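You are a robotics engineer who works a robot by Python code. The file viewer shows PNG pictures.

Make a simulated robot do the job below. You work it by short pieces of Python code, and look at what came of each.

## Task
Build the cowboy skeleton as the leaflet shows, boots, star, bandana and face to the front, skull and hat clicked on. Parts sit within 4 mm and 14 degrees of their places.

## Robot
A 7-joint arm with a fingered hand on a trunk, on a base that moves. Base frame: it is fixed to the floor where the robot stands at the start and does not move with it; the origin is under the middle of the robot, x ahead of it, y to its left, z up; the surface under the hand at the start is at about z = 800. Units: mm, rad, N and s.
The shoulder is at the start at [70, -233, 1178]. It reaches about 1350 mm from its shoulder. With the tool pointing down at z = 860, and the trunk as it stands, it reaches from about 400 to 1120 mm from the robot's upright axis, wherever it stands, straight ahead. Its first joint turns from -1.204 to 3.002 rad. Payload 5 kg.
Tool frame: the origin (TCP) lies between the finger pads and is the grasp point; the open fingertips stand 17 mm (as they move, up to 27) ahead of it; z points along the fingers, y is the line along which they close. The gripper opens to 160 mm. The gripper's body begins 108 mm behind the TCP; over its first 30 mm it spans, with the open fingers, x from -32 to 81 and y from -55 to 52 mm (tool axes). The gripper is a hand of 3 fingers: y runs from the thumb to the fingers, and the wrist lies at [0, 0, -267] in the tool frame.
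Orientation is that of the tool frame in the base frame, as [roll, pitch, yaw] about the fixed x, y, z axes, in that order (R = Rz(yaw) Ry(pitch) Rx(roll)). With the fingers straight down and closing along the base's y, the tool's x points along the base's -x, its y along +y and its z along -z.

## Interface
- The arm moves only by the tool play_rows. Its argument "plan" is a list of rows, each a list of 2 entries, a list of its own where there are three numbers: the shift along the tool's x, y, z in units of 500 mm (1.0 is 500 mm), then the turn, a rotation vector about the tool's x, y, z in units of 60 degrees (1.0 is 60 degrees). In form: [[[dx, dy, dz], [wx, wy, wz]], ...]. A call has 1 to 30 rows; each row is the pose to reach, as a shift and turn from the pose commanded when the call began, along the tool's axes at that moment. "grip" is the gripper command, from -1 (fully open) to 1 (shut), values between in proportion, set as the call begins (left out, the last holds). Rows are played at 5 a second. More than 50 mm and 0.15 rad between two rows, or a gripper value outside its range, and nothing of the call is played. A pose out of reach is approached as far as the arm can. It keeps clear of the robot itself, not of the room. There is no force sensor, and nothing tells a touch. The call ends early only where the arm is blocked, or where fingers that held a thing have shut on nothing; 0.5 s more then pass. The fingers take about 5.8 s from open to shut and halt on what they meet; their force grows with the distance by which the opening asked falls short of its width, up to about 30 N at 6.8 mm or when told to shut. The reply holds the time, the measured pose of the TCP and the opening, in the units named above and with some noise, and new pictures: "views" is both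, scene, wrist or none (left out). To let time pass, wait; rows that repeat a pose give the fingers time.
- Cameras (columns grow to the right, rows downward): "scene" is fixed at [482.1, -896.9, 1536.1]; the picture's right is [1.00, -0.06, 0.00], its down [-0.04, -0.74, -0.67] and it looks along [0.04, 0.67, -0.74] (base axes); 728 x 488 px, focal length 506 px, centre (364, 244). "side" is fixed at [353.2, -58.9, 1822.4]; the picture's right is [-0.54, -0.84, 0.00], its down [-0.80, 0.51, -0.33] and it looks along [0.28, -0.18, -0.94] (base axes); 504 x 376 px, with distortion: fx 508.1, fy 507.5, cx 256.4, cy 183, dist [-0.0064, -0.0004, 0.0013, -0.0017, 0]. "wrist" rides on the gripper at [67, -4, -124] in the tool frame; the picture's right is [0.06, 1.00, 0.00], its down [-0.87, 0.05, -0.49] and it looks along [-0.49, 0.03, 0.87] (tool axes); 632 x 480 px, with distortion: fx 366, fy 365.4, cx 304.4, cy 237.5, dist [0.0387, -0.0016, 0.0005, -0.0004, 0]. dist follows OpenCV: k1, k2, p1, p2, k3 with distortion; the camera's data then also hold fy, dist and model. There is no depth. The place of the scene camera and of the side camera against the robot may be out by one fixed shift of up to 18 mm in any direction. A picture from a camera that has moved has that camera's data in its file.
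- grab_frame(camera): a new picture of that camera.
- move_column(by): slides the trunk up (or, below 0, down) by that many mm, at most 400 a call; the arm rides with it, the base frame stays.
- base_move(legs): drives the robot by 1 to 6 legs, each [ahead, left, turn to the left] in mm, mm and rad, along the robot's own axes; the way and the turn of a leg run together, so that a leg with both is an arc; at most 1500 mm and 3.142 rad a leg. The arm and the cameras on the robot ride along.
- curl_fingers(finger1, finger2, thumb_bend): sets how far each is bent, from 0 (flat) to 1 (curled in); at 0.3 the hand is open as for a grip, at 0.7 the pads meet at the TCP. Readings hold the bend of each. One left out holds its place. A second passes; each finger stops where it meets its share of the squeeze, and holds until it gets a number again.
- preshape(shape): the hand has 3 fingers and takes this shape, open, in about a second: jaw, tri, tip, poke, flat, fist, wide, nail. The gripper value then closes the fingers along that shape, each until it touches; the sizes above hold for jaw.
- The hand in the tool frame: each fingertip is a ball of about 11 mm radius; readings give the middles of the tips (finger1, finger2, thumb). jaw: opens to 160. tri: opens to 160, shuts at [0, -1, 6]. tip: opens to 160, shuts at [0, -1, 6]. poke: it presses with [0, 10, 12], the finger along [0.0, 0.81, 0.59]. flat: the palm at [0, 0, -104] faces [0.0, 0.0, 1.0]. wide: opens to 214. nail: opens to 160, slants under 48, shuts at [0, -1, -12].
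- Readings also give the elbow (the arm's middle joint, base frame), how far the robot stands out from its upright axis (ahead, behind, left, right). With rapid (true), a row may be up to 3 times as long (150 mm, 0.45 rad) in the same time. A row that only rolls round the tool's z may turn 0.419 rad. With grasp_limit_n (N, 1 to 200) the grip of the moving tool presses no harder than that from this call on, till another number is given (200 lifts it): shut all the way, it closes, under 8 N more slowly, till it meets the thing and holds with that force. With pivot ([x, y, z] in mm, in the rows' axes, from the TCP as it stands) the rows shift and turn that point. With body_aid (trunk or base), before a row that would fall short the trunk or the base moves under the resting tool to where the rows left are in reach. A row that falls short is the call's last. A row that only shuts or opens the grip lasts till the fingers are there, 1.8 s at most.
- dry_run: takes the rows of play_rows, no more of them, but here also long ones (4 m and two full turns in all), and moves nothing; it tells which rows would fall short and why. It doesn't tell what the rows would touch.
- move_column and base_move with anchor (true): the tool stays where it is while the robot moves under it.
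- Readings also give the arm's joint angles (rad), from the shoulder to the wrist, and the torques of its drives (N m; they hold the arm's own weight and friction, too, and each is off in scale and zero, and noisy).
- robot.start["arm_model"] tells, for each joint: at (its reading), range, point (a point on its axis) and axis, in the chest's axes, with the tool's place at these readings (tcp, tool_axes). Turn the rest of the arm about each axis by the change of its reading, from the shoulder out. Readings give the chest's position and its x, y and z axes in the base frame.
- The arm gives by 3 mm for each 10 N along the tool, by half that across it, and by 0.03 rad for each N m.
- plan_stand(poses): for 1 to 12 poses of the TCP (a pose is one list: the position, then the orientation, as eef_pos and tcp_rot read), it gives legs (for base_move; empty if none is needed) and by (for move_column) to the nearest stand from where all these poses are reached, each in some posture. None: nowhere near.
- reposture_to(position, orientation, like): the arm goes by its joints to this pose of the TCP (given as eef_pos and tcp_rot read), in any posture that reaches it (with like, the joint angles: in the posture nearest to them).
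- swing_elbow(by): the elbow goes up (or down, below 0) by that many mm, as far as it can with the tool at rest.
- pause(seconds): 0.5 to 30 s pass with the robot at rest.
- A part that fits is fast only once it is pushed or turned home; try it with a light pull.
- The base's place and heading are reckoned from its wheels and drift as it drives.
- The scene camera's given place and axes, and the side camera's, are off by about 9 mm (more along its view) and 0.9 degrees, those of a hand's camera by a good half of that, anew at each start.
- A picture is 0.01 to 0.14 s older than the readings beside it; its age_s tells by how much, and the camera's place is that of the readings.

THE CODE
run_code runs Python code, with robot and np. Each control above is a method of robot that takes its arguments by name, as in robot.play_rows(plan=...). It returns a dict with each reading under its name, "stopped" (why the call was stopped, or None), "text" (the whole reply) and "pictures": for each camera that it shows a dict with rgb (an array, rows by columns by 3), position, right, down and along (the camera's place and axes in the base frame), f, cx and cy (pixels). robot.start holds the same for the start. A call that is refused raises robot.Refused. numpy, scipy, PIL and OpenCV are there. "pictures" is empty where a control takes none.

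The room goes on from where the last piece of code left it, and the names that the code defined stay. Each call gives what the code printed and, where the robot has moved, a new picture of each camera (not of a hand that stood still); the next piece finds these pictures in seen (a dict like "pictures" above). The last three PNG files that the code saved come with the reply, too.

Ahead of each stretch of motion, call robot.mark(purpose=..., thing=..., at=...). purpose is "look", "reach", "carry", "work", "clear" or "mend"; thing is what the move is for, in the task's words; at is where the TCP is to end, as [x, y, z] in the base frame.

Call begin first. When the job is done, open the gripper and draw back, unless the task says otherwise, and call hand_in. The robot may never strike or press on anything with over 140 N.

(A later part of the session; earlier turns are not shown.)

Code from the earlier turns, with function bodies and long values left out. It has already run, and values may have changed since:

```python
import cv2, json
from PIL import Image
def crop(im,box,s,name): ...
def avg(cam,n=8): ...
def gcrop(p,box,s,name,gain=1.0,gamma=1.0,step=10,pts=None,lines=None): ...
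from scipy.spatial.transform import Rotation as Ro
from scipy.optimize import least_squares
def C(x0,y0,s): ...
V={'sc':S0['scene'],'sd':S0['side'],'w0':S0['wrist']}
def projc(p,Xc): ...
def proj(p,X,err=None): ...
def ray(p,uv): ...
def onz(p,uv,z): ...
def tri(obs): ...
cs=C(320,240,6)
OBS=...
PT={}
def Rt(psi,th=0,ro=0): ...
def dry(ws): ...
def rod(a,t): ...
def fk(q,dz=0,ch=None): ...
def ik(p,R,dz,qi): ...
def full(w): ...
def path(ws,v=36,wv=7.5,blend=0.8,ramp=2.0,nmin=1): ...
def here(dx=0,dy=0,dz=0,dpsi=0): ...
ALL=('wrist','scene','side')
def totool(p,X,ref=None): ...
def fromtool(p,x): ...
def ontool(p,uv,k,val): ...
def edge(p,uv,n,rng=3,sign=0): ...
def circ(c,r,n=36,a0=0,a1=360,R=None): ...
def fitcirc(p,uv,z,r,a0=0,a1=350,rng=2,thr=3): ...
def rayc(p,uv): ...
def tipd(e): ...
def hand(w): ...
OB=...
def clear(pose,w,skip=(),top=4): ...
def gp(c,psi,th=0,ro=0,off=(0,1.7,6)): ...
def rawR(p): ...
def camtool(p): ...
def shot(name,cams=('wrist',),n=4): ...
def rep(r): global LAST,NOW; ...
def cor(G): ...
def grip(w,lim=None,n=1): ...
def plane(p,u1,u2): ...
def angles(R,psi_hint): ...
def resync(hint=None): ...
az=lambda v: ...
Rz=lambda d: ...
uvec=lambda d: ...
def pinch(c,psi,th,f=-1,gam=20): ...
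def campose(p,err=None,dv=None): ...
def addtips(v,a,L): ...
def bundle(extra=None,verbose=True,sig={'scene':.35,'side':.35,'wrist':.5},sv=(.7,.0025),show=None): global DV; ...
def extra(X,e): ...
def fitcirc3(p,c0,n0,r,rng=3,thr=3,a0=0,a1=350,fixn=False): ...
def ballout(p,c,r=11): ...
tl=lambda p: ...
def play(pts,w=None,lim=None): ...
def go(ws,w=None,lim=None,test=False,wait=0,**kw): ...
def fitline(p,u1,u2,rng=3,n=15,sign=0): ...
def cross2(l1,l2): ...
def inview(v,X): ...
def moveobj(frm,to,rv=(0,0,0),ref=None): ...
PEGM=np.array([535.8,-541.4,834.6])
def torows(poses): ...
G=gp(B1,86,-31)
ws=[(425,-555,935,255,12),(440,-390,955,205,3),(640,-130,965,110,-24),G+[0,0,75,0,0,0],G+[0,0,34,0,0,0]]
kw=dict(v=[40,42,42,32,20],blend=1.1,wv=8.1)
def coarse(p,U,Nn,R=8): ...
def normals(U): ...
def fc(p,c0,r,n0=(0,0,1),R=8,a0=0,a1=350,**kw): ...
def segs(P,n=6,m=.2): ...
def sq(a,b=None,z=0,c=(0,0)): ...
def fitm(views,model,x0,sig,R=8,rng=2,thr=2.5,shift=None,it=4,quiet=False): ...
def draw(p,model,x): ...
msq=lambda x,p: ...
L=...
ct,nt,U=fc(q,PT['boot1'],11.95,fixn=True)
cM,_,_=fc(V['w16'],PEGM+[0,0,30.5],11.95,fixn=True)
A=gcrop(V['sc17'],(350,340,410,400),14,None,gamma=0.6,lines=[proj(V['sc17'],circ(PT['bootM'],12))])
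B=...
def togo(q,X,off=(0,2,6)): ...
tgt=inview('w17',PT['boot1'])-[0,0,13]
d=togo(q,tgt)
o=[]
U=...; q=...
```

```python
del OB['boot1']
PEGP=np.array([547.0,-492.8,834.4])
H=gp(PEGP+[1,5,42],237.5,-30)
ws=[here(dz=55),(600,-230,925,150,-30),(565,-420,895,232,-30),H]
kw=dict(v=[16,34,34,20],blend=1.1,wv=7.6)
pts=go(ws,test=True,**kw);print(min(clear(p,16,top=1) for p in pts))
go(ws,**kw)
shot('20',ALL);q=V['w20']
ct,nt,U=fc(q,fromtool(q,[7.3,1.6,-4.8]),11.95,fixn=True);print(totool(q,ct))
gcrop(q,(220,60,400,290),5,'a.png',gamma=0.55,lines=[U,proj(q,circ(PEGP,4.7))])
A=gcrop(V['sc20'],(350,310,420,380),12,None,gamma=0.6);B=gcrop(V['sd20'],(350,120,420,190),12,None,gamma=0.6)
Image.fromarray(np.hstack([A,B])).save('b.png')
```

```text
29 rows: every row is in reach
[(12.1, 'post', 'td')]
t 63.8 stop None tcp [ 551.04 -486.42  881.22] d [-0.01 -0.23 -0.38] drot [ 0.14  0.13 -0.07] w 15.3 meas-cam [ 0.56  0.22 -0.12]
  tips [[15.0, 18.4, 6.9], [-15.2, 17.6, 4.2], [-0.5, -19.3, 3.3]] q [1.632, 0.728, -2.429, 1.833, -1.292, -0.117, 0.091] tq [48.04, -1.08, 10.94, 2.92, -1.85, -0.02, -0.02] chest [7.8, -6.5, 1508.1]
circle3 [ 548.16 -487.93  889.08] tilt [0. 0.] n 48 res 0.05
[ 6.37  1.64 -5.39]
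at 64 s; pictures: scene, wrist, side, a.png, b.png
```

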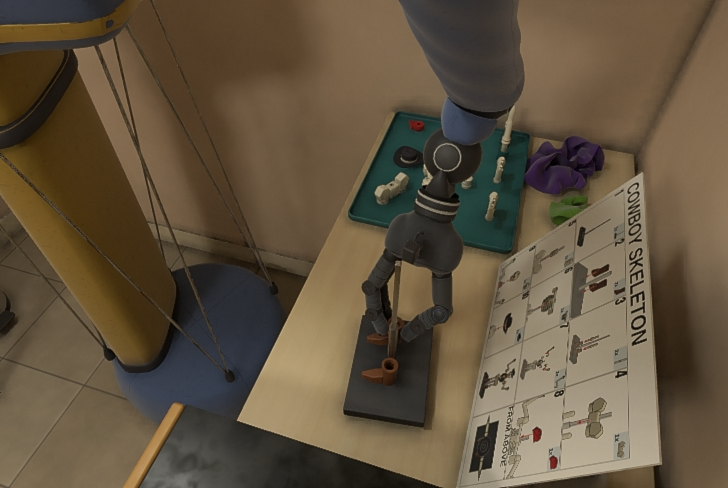

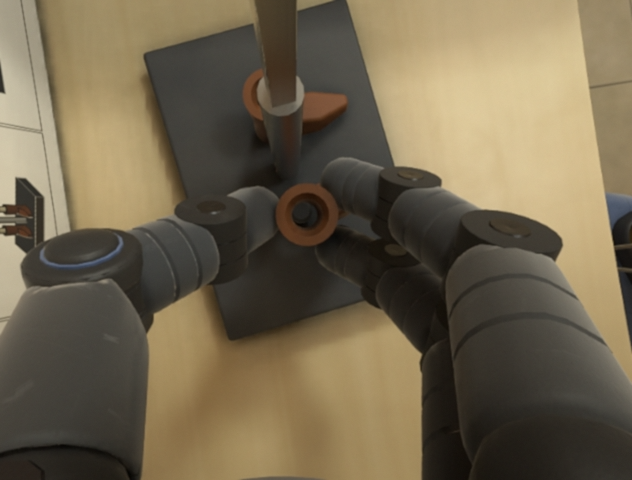

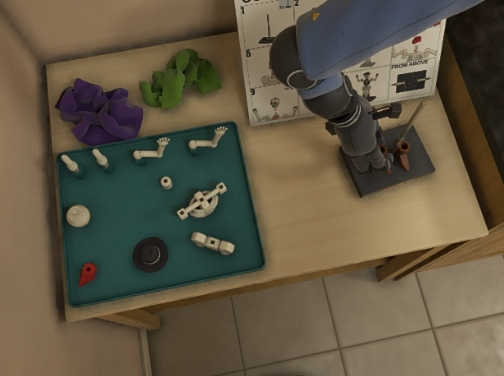

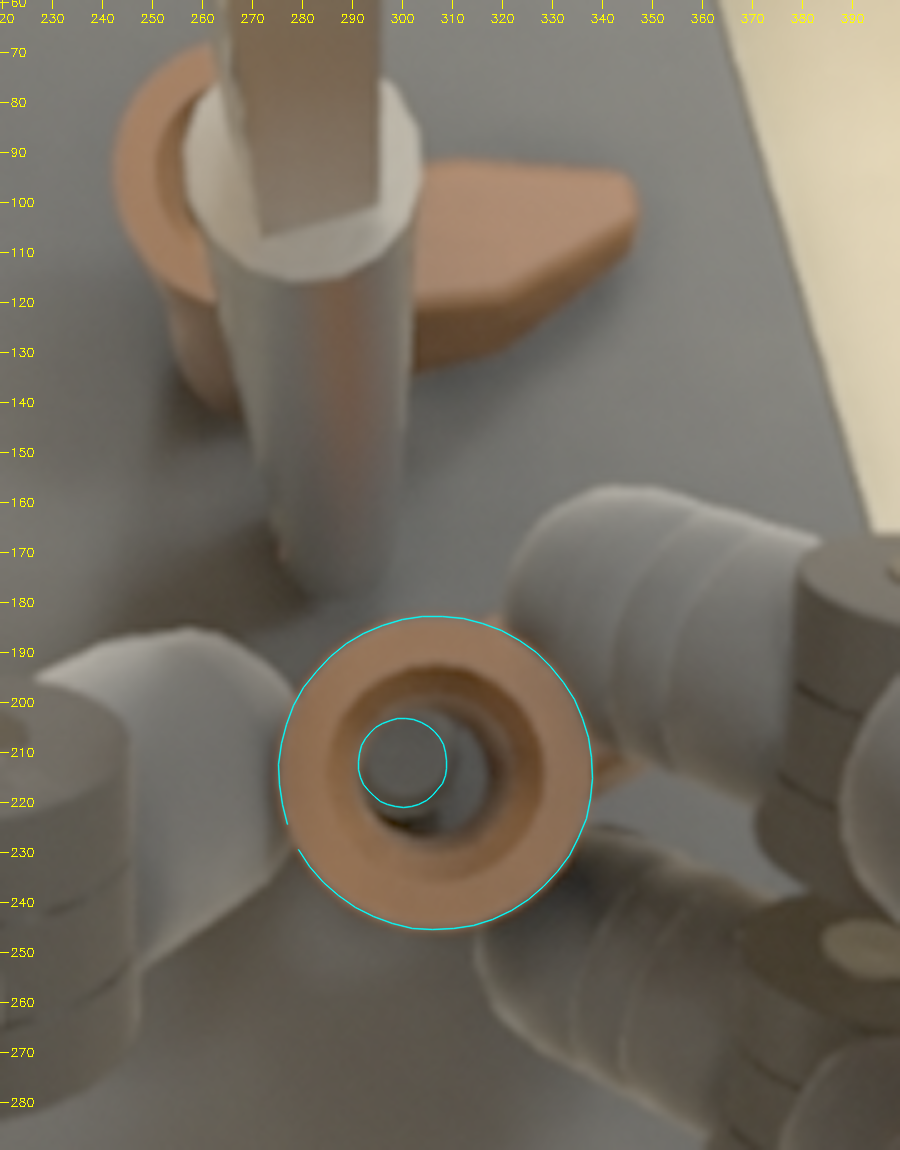

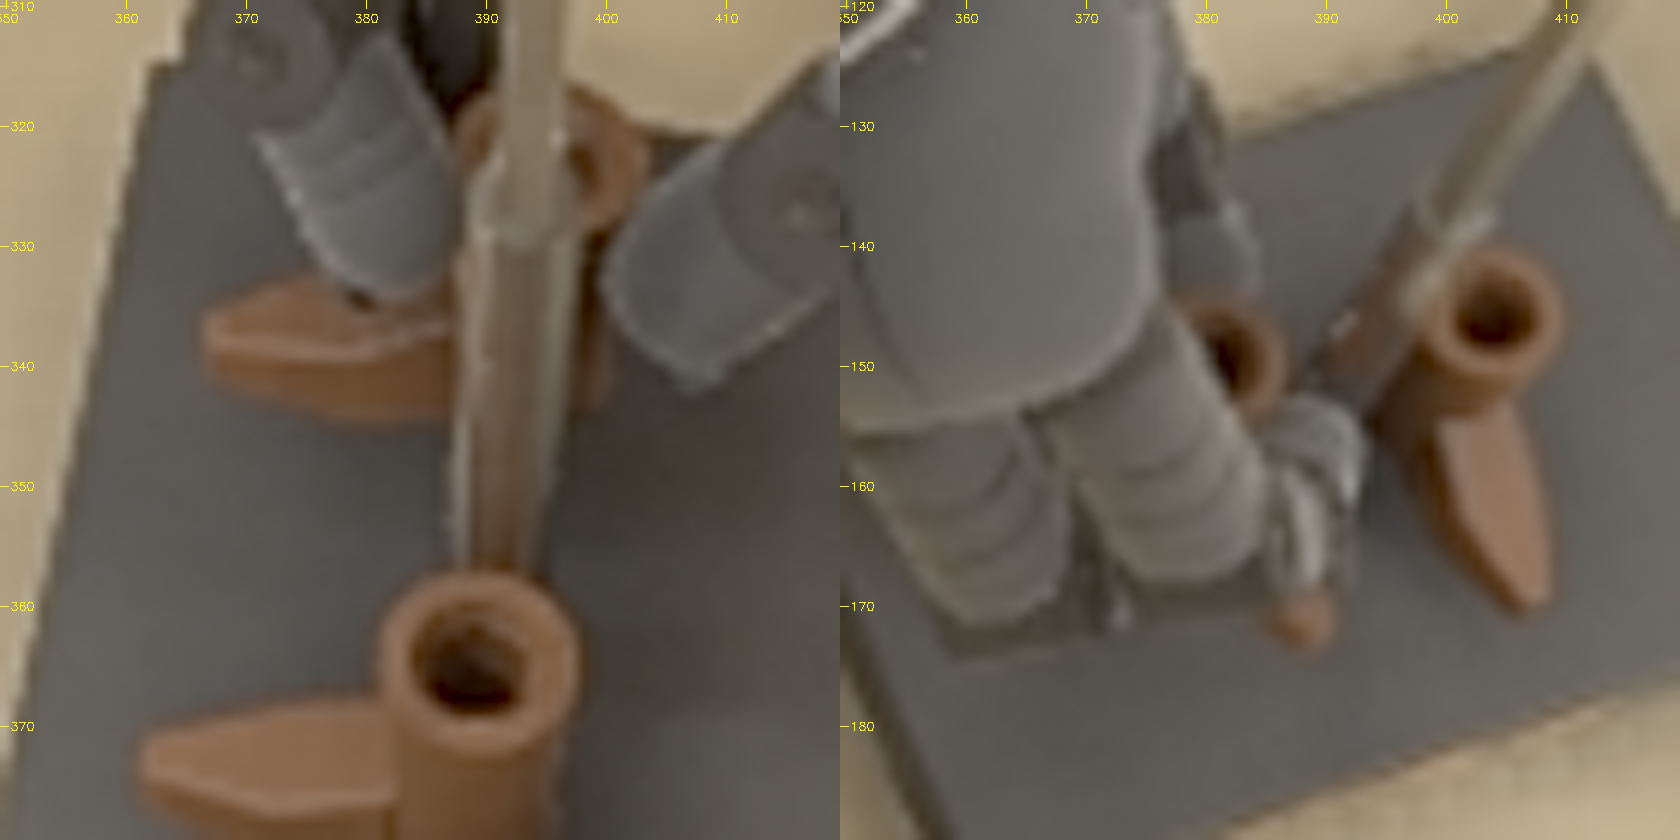

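```python
gcrop(q,(280,190,335,240),16,'a.png',gain=4,gamma=1.0,step=5)
cc_,n_,U2=fc(q,[541,-517,926.3],6.5,fixn=True,a0=-40,a1=190)
OBS['collar']['w20']=tuple(proj(q,cc_))
for n,l1,l2 in(('pl_mm',((300,12),(338,1.5)),((352,15),(390,150))),('pl_pm',((155,51),(245,26)),((149,65),(184,190))),('pl_pp',((215,295),(226,331)),((240,337),(350,305)))):
    OBS.setdefault(n,{})['w20']=cross2(fitline(q,*l1),fitline(q,*l2))
print({n:OBS[n]['w20'] for n in('pl_mm','pl_pm','pl_pp')})
s=V['sc17'];e_m=fitline(s,(361.5,320),(344,405),2);e_p=fitline(s,(433,329),(424.5,417),2);e_t=fitline(s,(400,319.7),(430,323.6),2);e_t2=fitline(s,(365,315),(386,317.8),2)
OBS['pl_pm']['sc']=cs(624,1097)
bundle(extra,False,show=['pegM','collar','rodtop','pl_mm','pl_mp','pl_pp','pl_pm'])
print(DV['w20'][:3],np.mean([PT[k] for k in('pl_mm','pl_mp','pl_pp','pl_pm')],0))
```

```text
circle3 [ 540.64 -519.44  926.63] tilt [-0.  0.] n 48 res 0.1
{'pl_mm': (np.float64(345.19316639292134), np.float64(-3.1970276221258285)), 'pl_pm': (np.float64(144.04125555593683), np.float64(52.3989426310581)), 'pl_pp': (np.float64(228.92509630322198), np.float64(341.8351457186983))}
cost 51.6
scene [ 1.09 11.17  2.16] [-0.06 -0.36  0.25] sd [2.23 2.45 2.08] [0.15 0.14 0.13]
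side [10.38 -1.12  5.67] [-0.28 -0.06 -0.3 ] sd [3.9  4.32 1.42] [0.24 0.21 0.08]
wrist [ 1.3   3.51 -6.66] [-0.04 -0.28 -0.2 ] sd [0.39 0.44 0.71] [0.13 0.11 0.1 ]
w13 [-0.4  -0.63  0.14] [-0.04  0.02  0.01] meas-cam [-1.35 -1.91 -0.88] cmd-cam [-0.24 -1.41 -0.38]
w6 [-0.93 -0.25  0.01] [-0.01  0.   -0.01] meas-cam [-1.08 -1.09  0.11] cmd-cam [-1.34 -0.93  1.36]
rodtop [ 541.43 -518.7  1065.71] sd [0.84 0.85 1.28] {'sd': 0.1, 'sc': 0.1}
pl_pp [ 616.46 -449.25  821.32] sd [0.54 0.59 0.83] {'sd': 0.4, 'sc': 0.5, 'w20': 0.4}
pl_mp [ 501.42 -422.65  821.3 ] sd [0.47 0.62 0.81] {'sd': 0.2, 'sc': 0.4, 'w12': 0.1, 'w16': 0.1}
pl_mm [ 465.22 -585.94  821.36] sd [0.55 0.56 0.79] {'sd': 0.5, 'sc': 0.5, 'w13': 0.2, 'w16': 0.3, 'w20': 0.1}
pegM [ 535.05 -542.67  834.66] sd [0.5  0.72 1.13] {'sd': 0.3, 'sc': 0.1, 'w13': 0.2}
collar [ 541.06 -517.79  927.9 ] sd [0.45 0.57 0.74] {'w13': 0.0, 'sd': 1.7, 'sc': 0.2, 'w20': 0.3}
pl_pm [ 578.72 -612.16  820.26] sd [0.6  0.68 1.02] {'w20': 0.3, 'sc': 0.4}
[ 0.17  0.66 -0.58] [ 540.46 -517.5   821.06]
at 64 s; pictures: a.png
```

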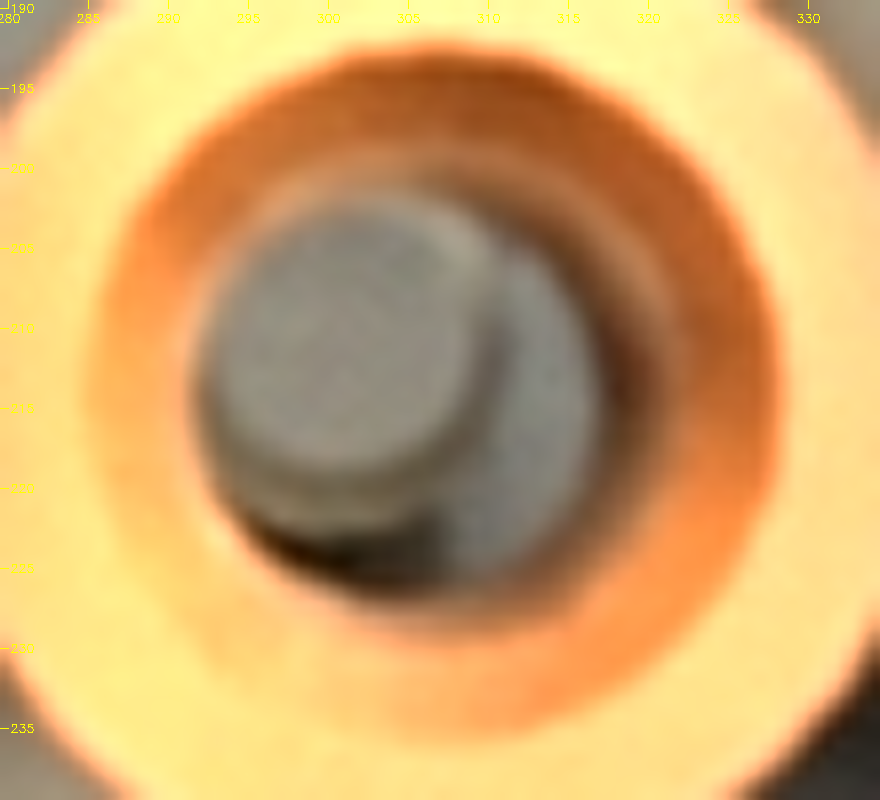

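```python
a=C(280,190,16)
ct,nt,U=fc(q,fromtool(q,[6.4,1.6,-5.4]),11.95,fixn=True)
pg=onz(q,a(345,338),835.1);cb=onz(q,a(395,395),ct[2]-42);ax=(ct-cb)/np.linalg.norm(ct-cb);print(pg,cb,np.degrees(ax[:2]))
upr=lambda ax:np.degrees(np.cross(ax,[0,0,1]))
T=moveobj(cb,pg+[0,0,4],upr(ax)*.6);print(T,clear(T,16))
go([T],v=5,ramp=1)
shot('21',ALL);q=V['w21']
gcrop(q,(280,190,335,240),16,'a.png',gain=4,gamma=1.0,step=5)
```

```text
circle3 [ 548.19 -487.8   889.18] tilt [0. 0.] n 48 res 0.05
[ 546.18 -493.14  835.1 ] [ 546.42 -490.14  847.18] [2.41 3.18]
[ 549.95 -490.32  873.72  237.39  -27.61    0.22] [(2.9, 'rod', 'cam'), (9.1, 'post', 'td'), (26.2, 'bootM', 'td'), (200.7, 'handA', 'box')]
t 64.8 stop None tcp [ 549.41 -490.32  873.44] d [-0.54  0.   -0.28] drot [-0.1  -0.   -0.13] w 15.3 meas-cam [-1.01  0.12 -0.04]
  tips [[15.0, 18.4, 6.9], [-15.2, 17.6, 4.2], [-0.5, -19.3, 3.3]] q [1.628, 0.761, -2.428, 1.843, -1.255, -0.15, 0.073] tq [47.22, -1.08, 11.58, 3.26, -1.73, -0.14, 0.03] chest [6.6, -5.9, 1508.5]
at 65 s; pictures: scene, wrist, side, a.png
```

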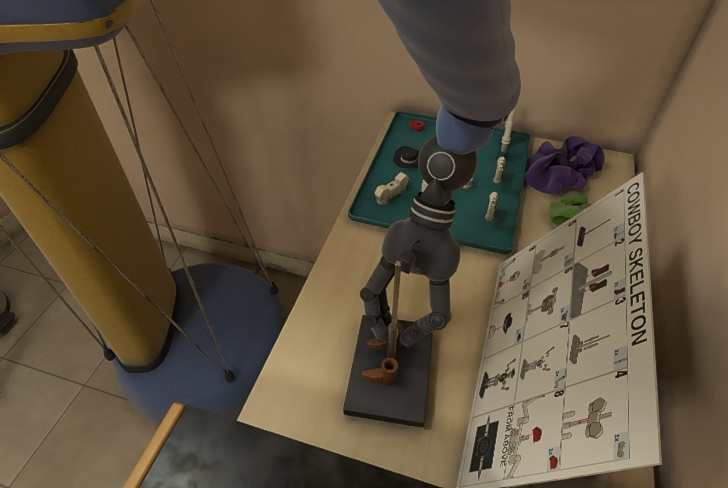

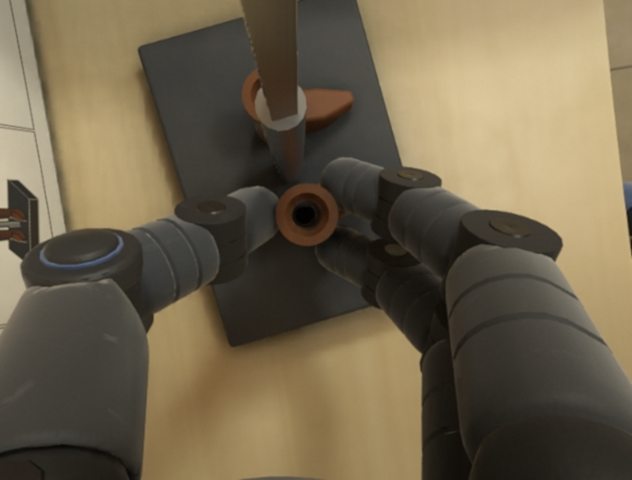

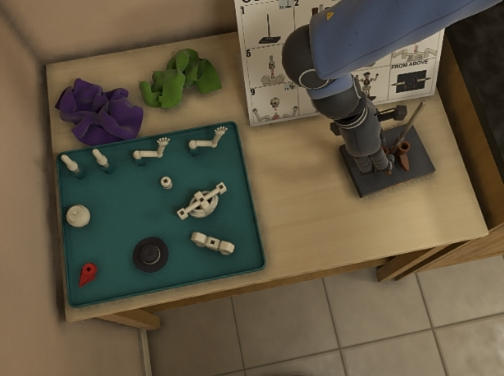

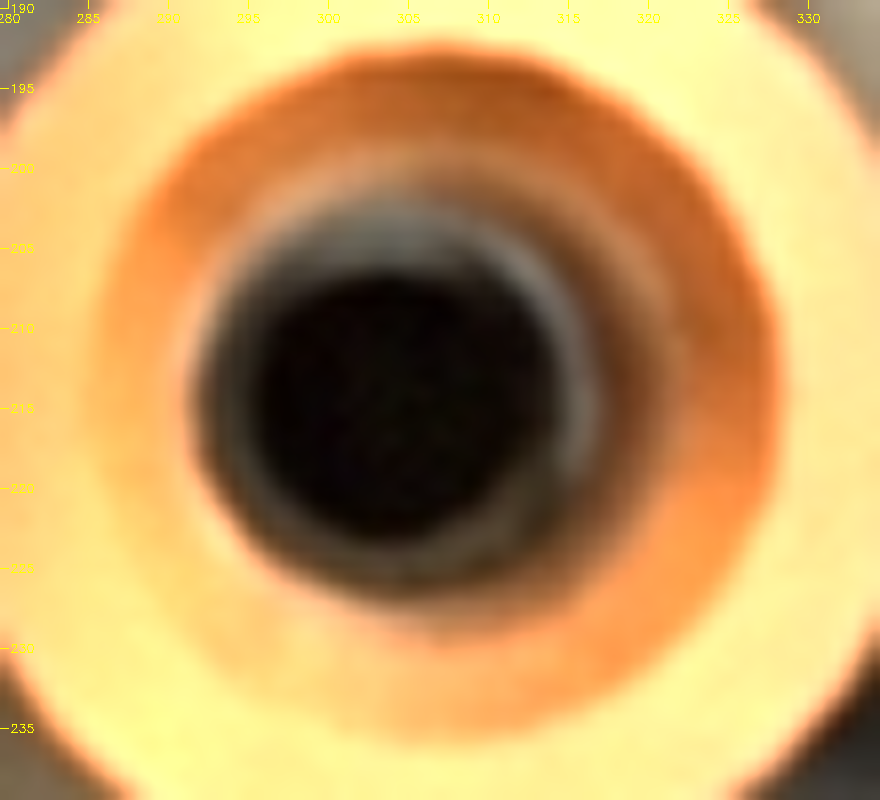

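```python
go([here(0,0.2,-16.3)],v=4,ramp=1.5)
shot('22',ALL);q=V['w22']
ct,nt,U=fc(q,fromtool(q,[6.4,1.6,-5.4]),11.95,fixn=True);print(totool(q,ct))
A=gcrop(V['sc22'],(350,320,420,390),12,None,gamma=0.6);B=gcrop(V['sd22'],(350,120,420,190),12,None,gamma=0.6)
Image.fromarray(np.hstack([A,B])).save('b.png')
p=V['w4'];L=[proj(p,circ(np.r_[inview('w3',PT['leg1'])[:2],z],r)) for z,r in((906.5,2.6),(900,5.5),(870,5.5),(860,8),(850,8),(830,5),(805,10))]
gcrop(p,(80,20,290,300),4,'a.png',lines=L)
```

```text
t 66.2 stop None tcp [ 548.72 -489.7   857.84] d [-1.23  0.42  0.42] drot [-0.09 -0.05  0.01] w 15.4 meas-cam [ 1.28 -0.    0.76]
  tips [[15.0, 18.4, 6.9], [-15.2, 17.6, 4.2], [-0.5, -19.3, 3.3]] q [1.569, 0.778, -2.365, 1.817, -1.283, -0.182, 0.056] tq [45.81, 1.15, 11.74, 3.61, -1.5, 0.01, -0.03] chest [6.6, -6.0, 1508.2]
circle3 [ 545.72 -491.4   865.87] tilt [-0.  0.] n 48 res 0.08
[ 6.43  1.57 -5.7 ]
at 66 s; pictures: scene, wrist, side, b.png, a.png
```

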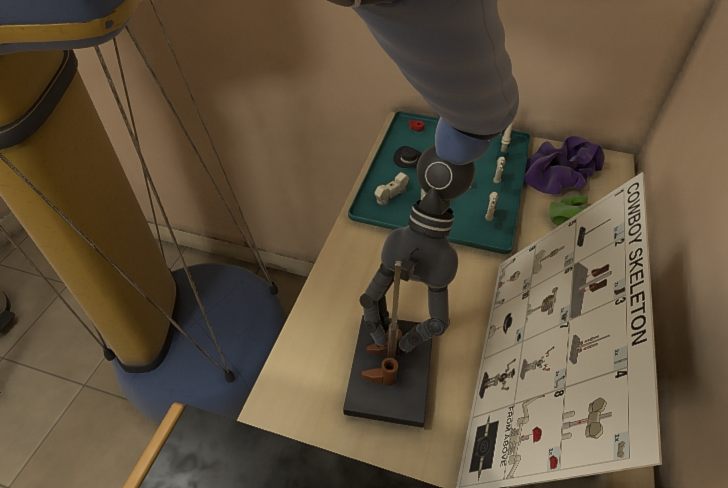

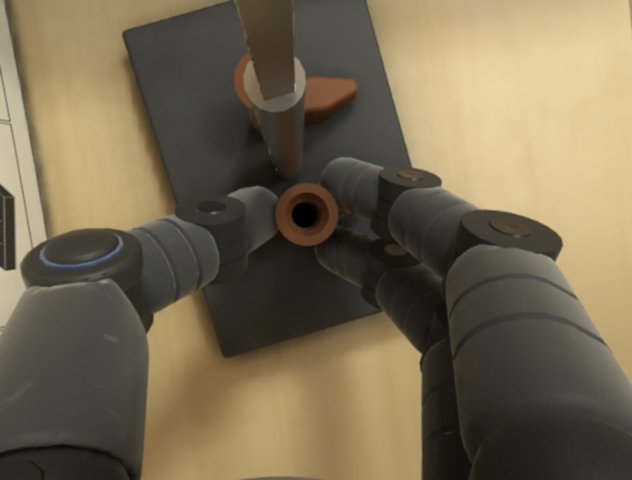

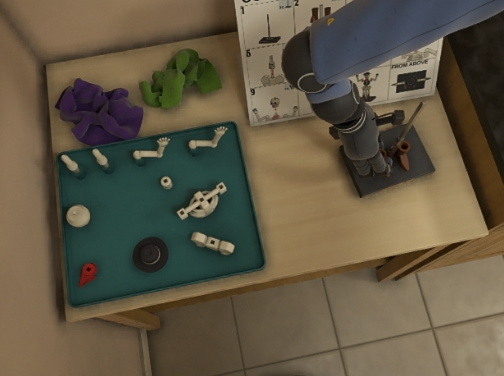

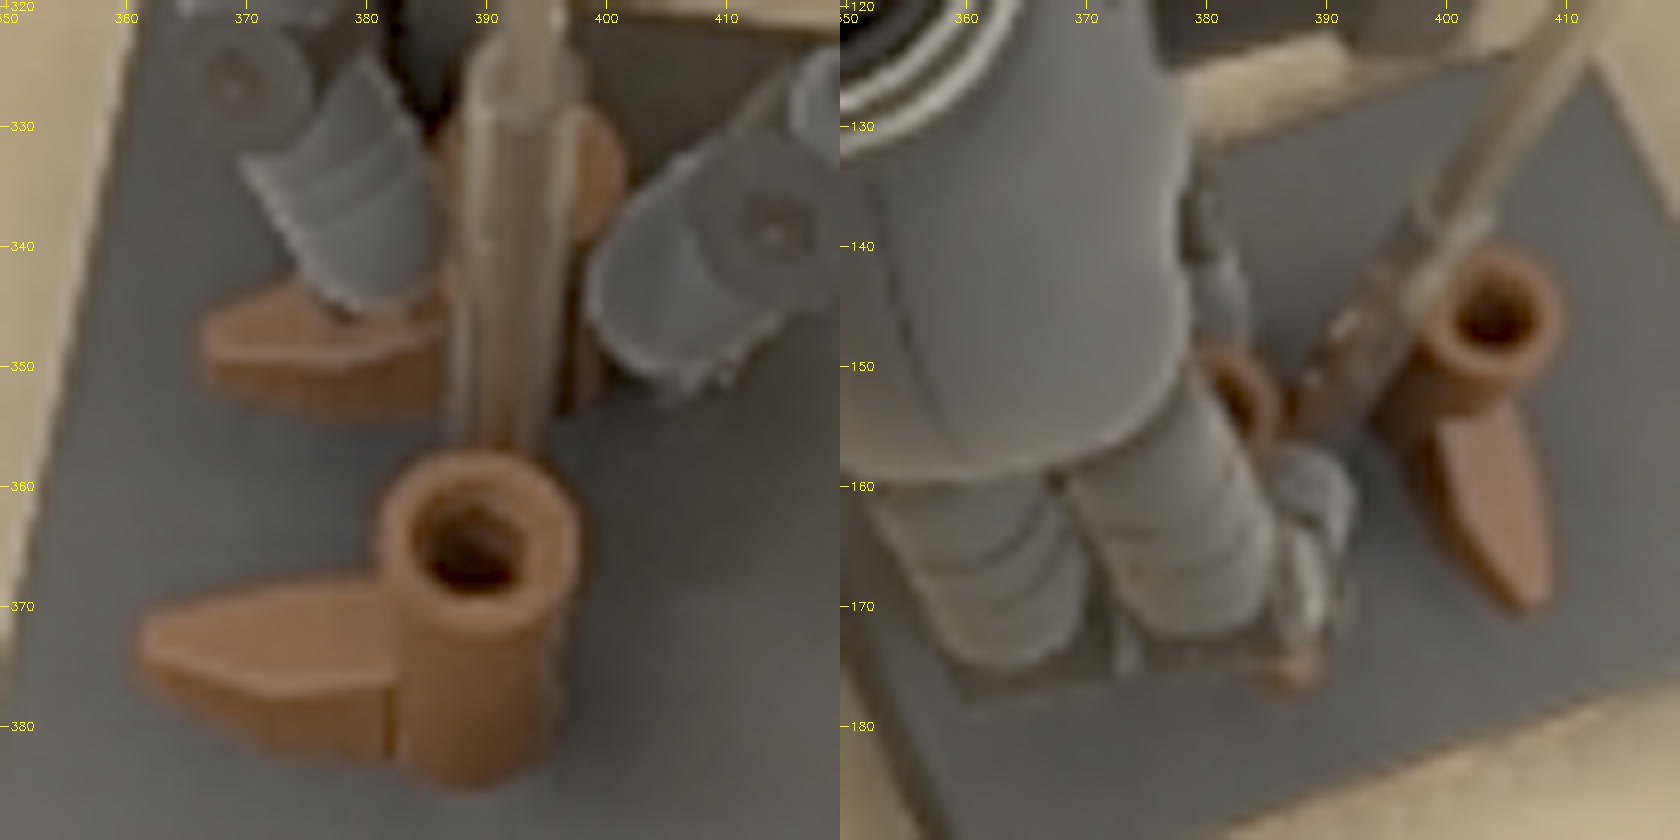

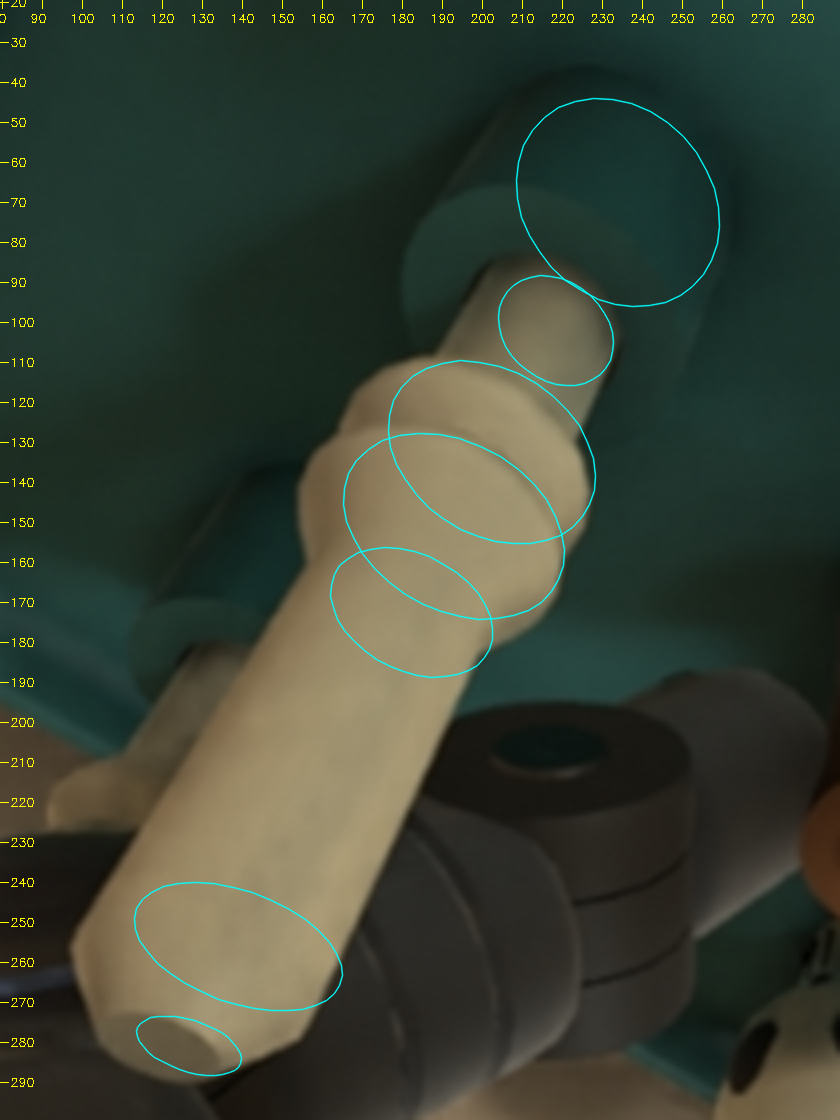

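```python
def patch(v,X,half,size=440,lines=None,**kw):
    p=V[v] if isinstance(v,str) else v;X=np.array(X,float);o,_=campose(p);d=X-o;d/=np.linalg.norm(d)
    r=np.cross(d,[0,0,1]);r/=np.linalg.norm(r);dn=np.cross(d,r);t=np.linspace(-half,half,size)
    U=proj(p,X+t[None,:,None]*r+t[:,None,None]*dn).astype(np.float32)
    c=cv2.remap(p['f32'],U[...,0],U[...,1],cv2.INTER_CUBIC)
    c=(255*np.clip(c*kw.get('gain',1)/255,0,1)**kw.get('gamma',1)).astype(np.uint8)
    for L in lines or []:
        L=np.array(L)-o;L=L/(L@d)[:,None]*((X-o)@d);cv2.polylines(c,[((np.c_[L@r,L@dn]+half)/(2*half)*(size-1)*16).round().astype(np.int32)],False,(0,255,255),1,cv2.LINE_AA,4)
    cv2.putText(c,f"{v if isinstance(v,str) else ''} from az {az(-d):.0f} el {np.degrees(np.arcsin(-d[2])):.0f}",(5,15),0,.5,(255,255,0),1);return c
def sheet(L,name,n=4):
    L=list(L)
    while len(L)%n and len(L)>n:L.append(L[0]*0)
    Image.fromarray(np.vstack([np.hstack(L[i:i+n]) for i in range(0,len(L),n)])).save(name)
k1=np.r_[PT['leg1'][:2],860];k2=np.r_[PT['leg2'][:2],860]
sheet([patch(v,k1,22,gain=1.2,gamma=1.6) for v in('w0','w2','w3','w4','w17','sd17')]+[patch(v,k2,22,gain=1.2,gamma=1.6) for v in('w0','w2','w3','sd17','sc17')],'a.png')
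```

```text
at 66 s; pictures: a.png
```

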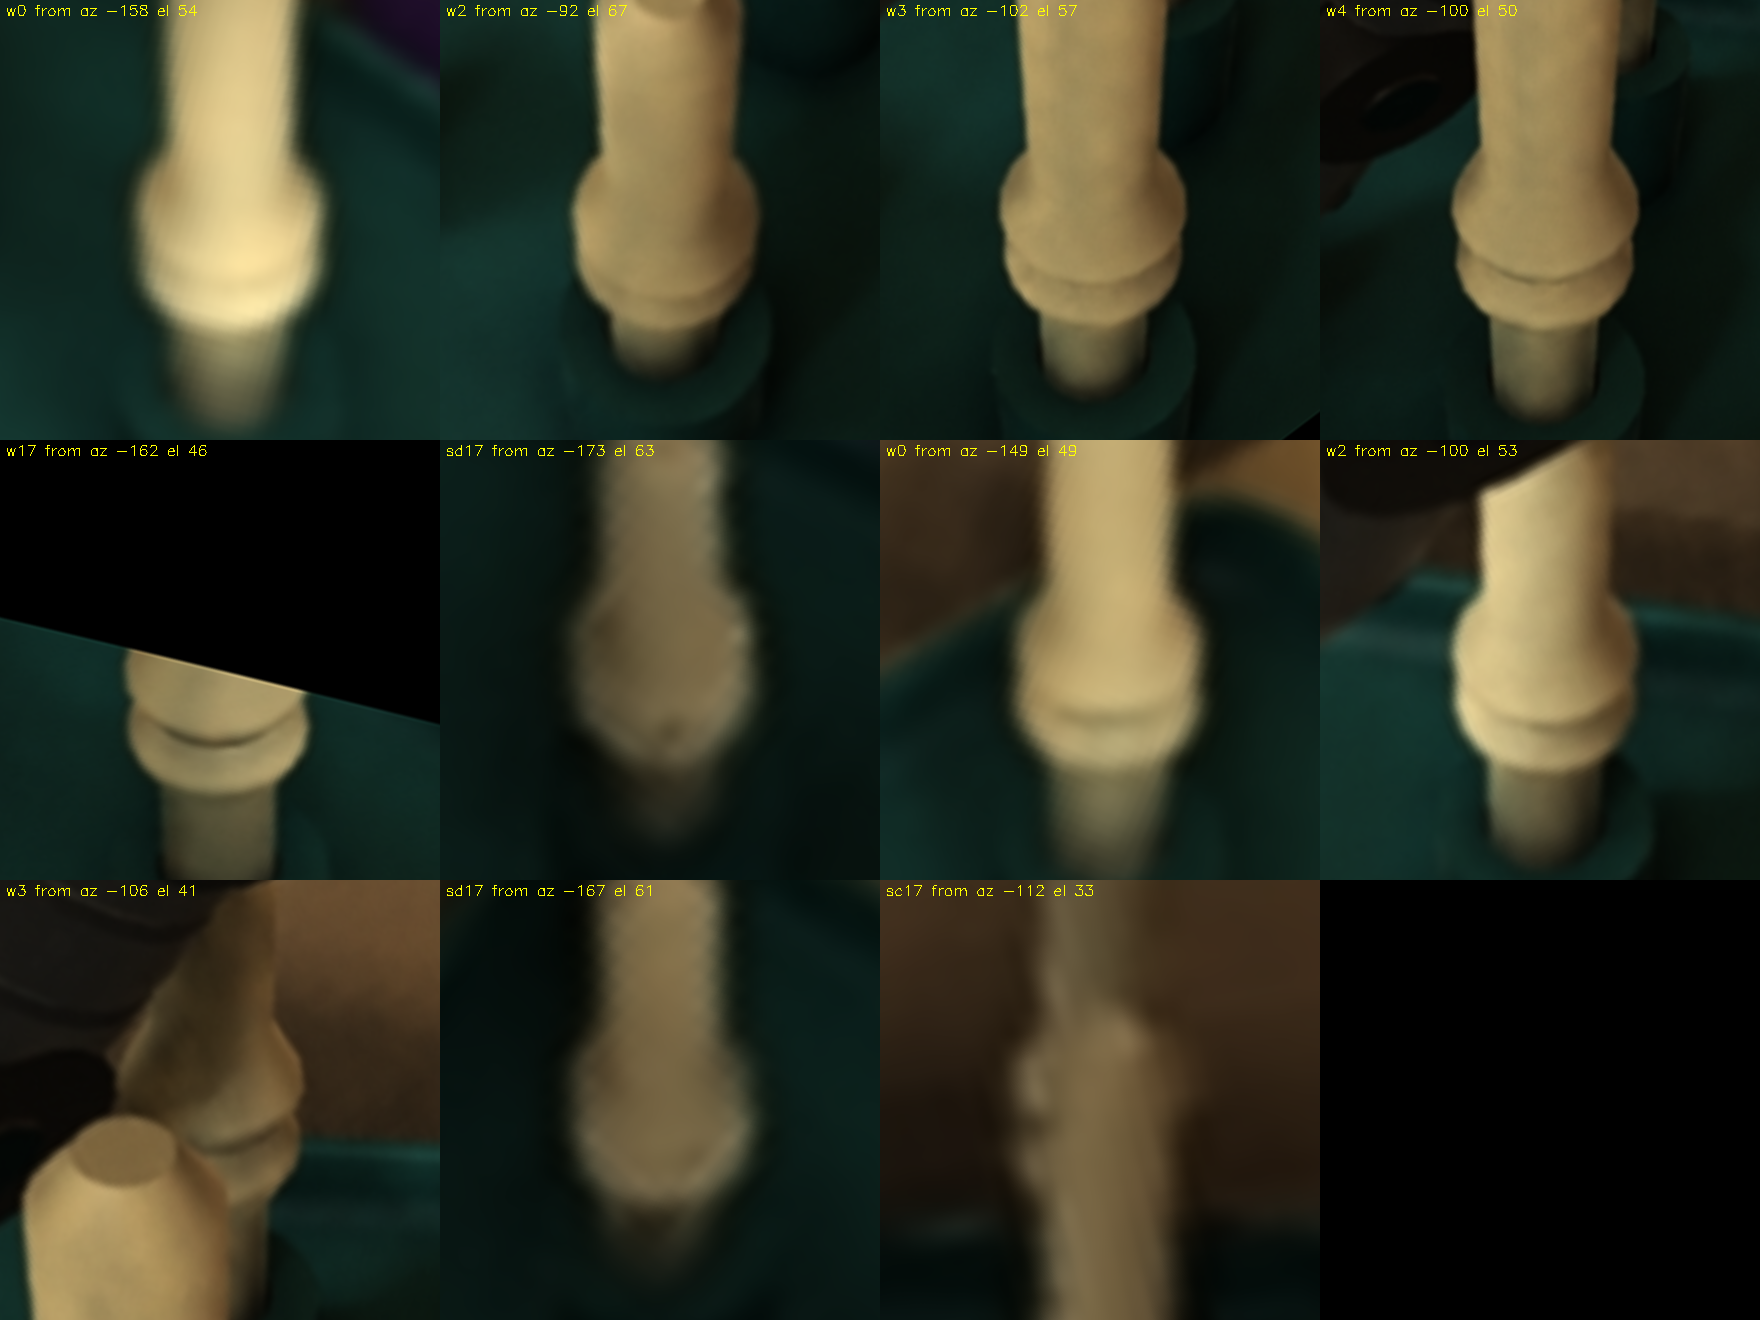

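```python
OB['rod']=([541,-517.8,820],[541,-517.8,1063],4.5);OB['post']=([541,-517.8,820],[541,-517.8,922],6.5)
OB['bootP']=([546.4,-492.8,825],[546.4,-492.8,858],12)
L1=np.r_[PT['leg1'][:2],888.]
G=pinch(L1,190,14,-1,28);print(G,clear(G,24,('leg1','knee1')))
Gp=pinch([546.4,-492.8,917.6],77,14,-1,28);print(Gp,clear(Gp,6),clear(Gp,24))
robot.mark(purpose='clear',thing='second boot',at=list(here(8,25,45)[:3]))
ws=[here(1,3,26),here(10,35,55)]
print([clear(p,31,top=1) for p in path(ws,v=[13,24])])
go(ws,w=31,wait=2,v=[13,24])
shot('23',ALL)
robot.mark(purpose='reach',thing='leg',at=list(G[:3]))
ws=[(640,-300,985,230,-12,2),G+[-10,-10,85,0,0,0],G+[0,0,42,0,0,0]]
kw=dict(v=[40,42,20],blend=1.1)
pts=go(ws,test=True,**kw);print(min(clear(p,26,top=1) for p in pts))
go(ws,w=24,**kw)
shot('24',ALL);q=V['w24']
gcrop(q,(0,0,632,480),2,'a.png',step=20,pts=proj(q,[PT[k] for k in('spine','ribP','ribC','skullpeg','band','leg1','leg2','armB','armA')]))
A=gcrop(V['sc24'],(350,320,420,390),12,None,gamma=0.6);B=gcrop(V['sd24'],(350,120,420,190),12,None,gamma=0.6)
Image.fromarray(np.hstack([A,B])).save('b.png')
```

```text
[831.19 -12.26 891.7  218.72  12.33   6.68] [(25.8, 'leg2', 'f-15d'), (45.0, 'armB', 'td'), (64.1, 'skull', 'f-15d'), (67.6, 'handB', 'tm')]
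[ 545.   -484.38  921.3   105.72   12.33    6.68] [(11.7, 'post', 'f-15d'), (13.7, 'rod', 'f-15d'), (35.5, 'bootP', 'f15d'), (55.4, 'bootM', 'f-15d')] [(14.2, 'rod', 'box'), (14.9, 'post', 'td'), (37.2, 'bootP', 'f15d'), (56.3, 'bootM', 'td')]
[[(4.0, 'bootP', 'f15d')], [(6.1, 'bootP', 'td')], [(10.2, 'rod', 'cam')], [(22.6, 'bootP', 'td')], [(35.9, 'bootP', 'td')], [(40.8, 'bootP', 'td')]]
t 69.1 stop None tcp [ 560.78 -453.91  912.84] d [0.83 1.21 0.42] drot [-0.1  -0.15 -0.08] w 31.3 meas-cam [-0.98 -1.09 -0.94]
  tips [[15.5, 26.0, 7.4], [-14.8, 27.0, 6.0], [-0.8, -28.2, 4.5]] q [1.637, 0.754, -2.334, 1.883, -1.354, -0.124, 0.124] tq [47.33, -1.45, 12.62, 2.31, -1.74, 0.04, -0.08] chest [6.4, -7.5, 1508.7]
17 rows: every row is in reach
[(19.3, 'leg1', 'f-15d')]
t 72.7 stop None tcp [829.47 -12.98 935.47] d [-1.72 -0.71  1.77] drot [-0.12  0.07  0.09] w 25.1 meas-cam [ 1.63  0.98 -1.97]
  tips [[14.6, 22.3, 5.7], [-15.3, 22.9, 6.5], [-0.2, -23.6, 3.8]] q [1.532, 0.339, -1.995, 1.585, -1.016, -0.258, 0.56] tq [60.26, 1.18, 18.08, 1.96, 0.35, -0.55, -0.07] chest [7.8, -4.4, 1507.9]
at 73 s; pictures: scene, wrist, side, a.png, b.png
```

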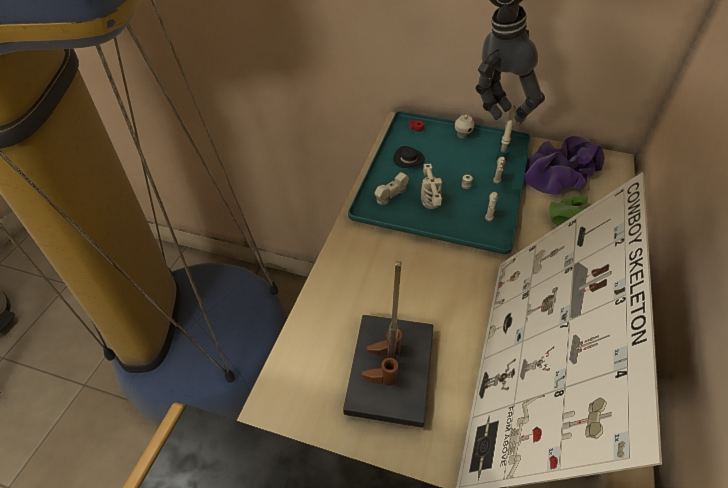

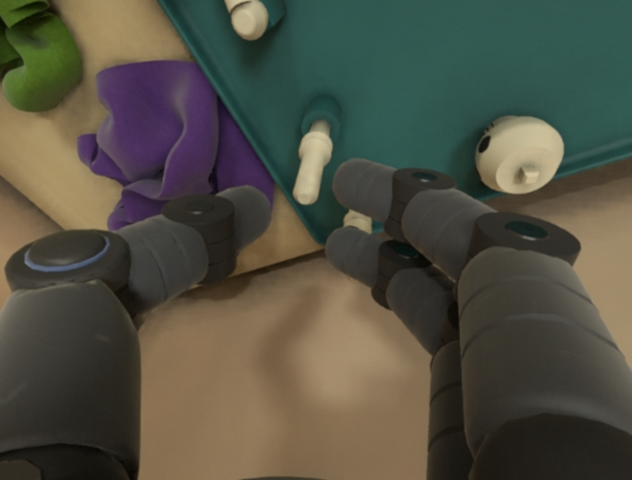

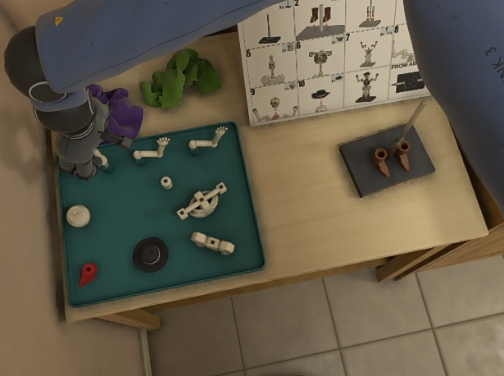

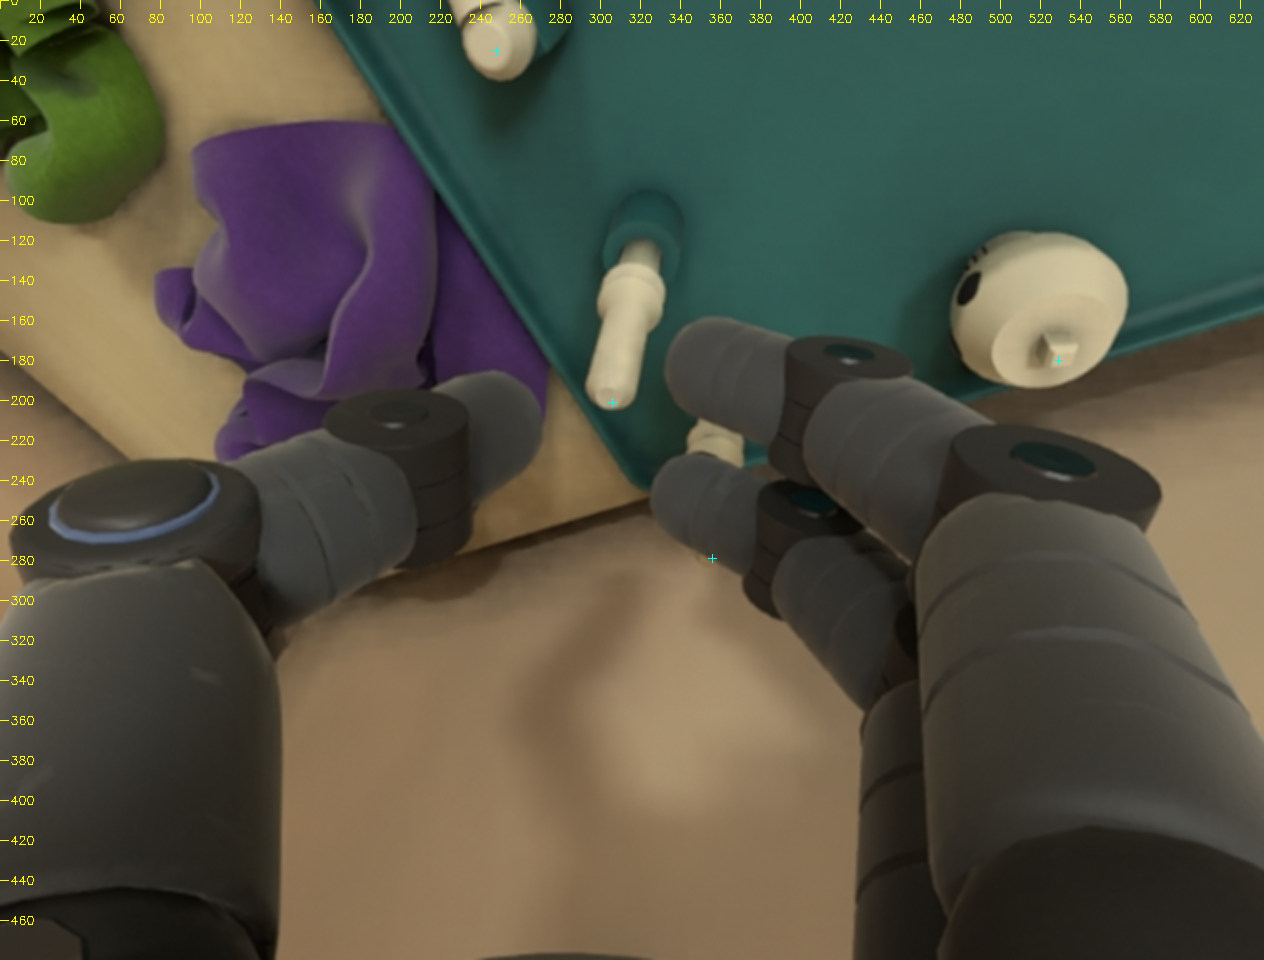

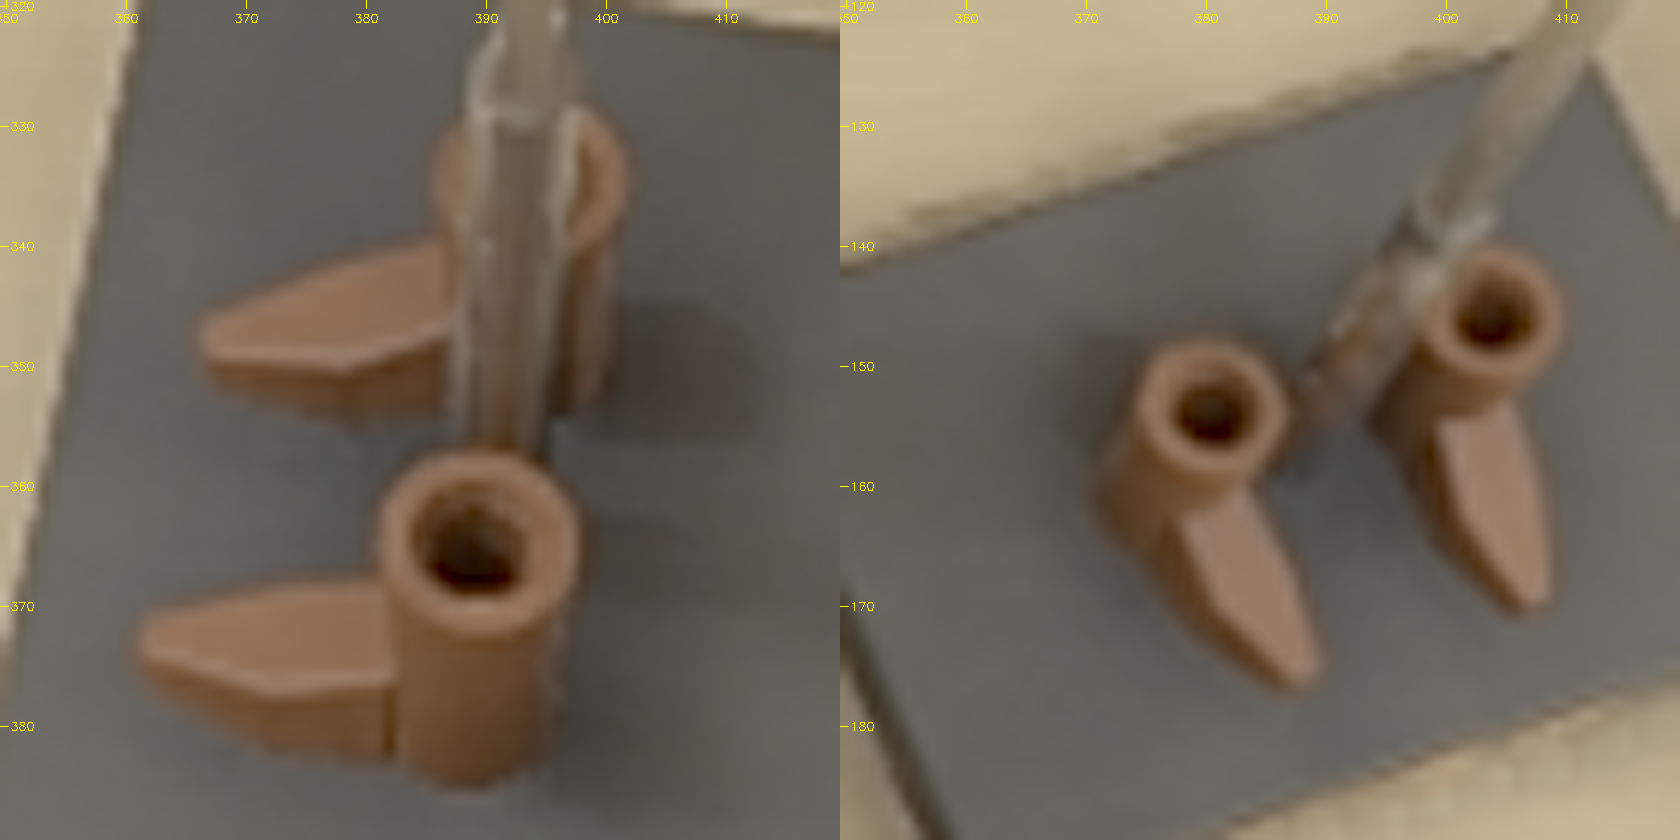

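```python
s=C(350,320,12);d_=C(350,120,12)
tP=tri({'sc24':s(199,340),'sd24':d_(1308-840,684)});tM=tri({'sc24':s(137,640),'sd24':d_(1537-840,610)})
bP=tri({'sc24':s(530,180),'sd24':d_(1213-840,407)});bM=tri({'sc24':s(479,541),'sd24':d_(1492-840,310)})
print(tP,tM,bP,bM,az(tP-bP),az(tM-bM))
p=V['w23'];c23,_,U=fc(p,bP,11.95,fixn=True);c23m,_,U2=fc(p,bM,11.95,fixn=True)
gcrop(p,(200,30,400,210),6,'b.png',gamma=.7,lines=[U,U2]+[proj(p,[np.r_[c[:2],840]+11*uvec(167),np.r_[c[:2],829]+42*uvec(167)]) for c in(c23,c23m)])
A=gcrop(q,(275,160,335,220),10,None);B=gcrop(q,(500,145,560,205),10,None);D=gcrop(q,(220,0,280,60),10,None)
sheet([A,B,D],'a.png')
```

```text
[ 504.17 -491.58  829.02] [ 493.95 -533.82  828.51] [ 546.54 -492.51  865.47] [ 535.49 -543.1   866.28] 178.74680806841764 167.40646366645987
circle3 [ 546.61 -490.66  866.57] tilt [-0. -0.] n 44 res 0.08
circle3 [ 535.51 -540.37  867.54] tilt [0. 0.] n 33 res 0.3
at 73 s; pictures: b.png, a.png
```

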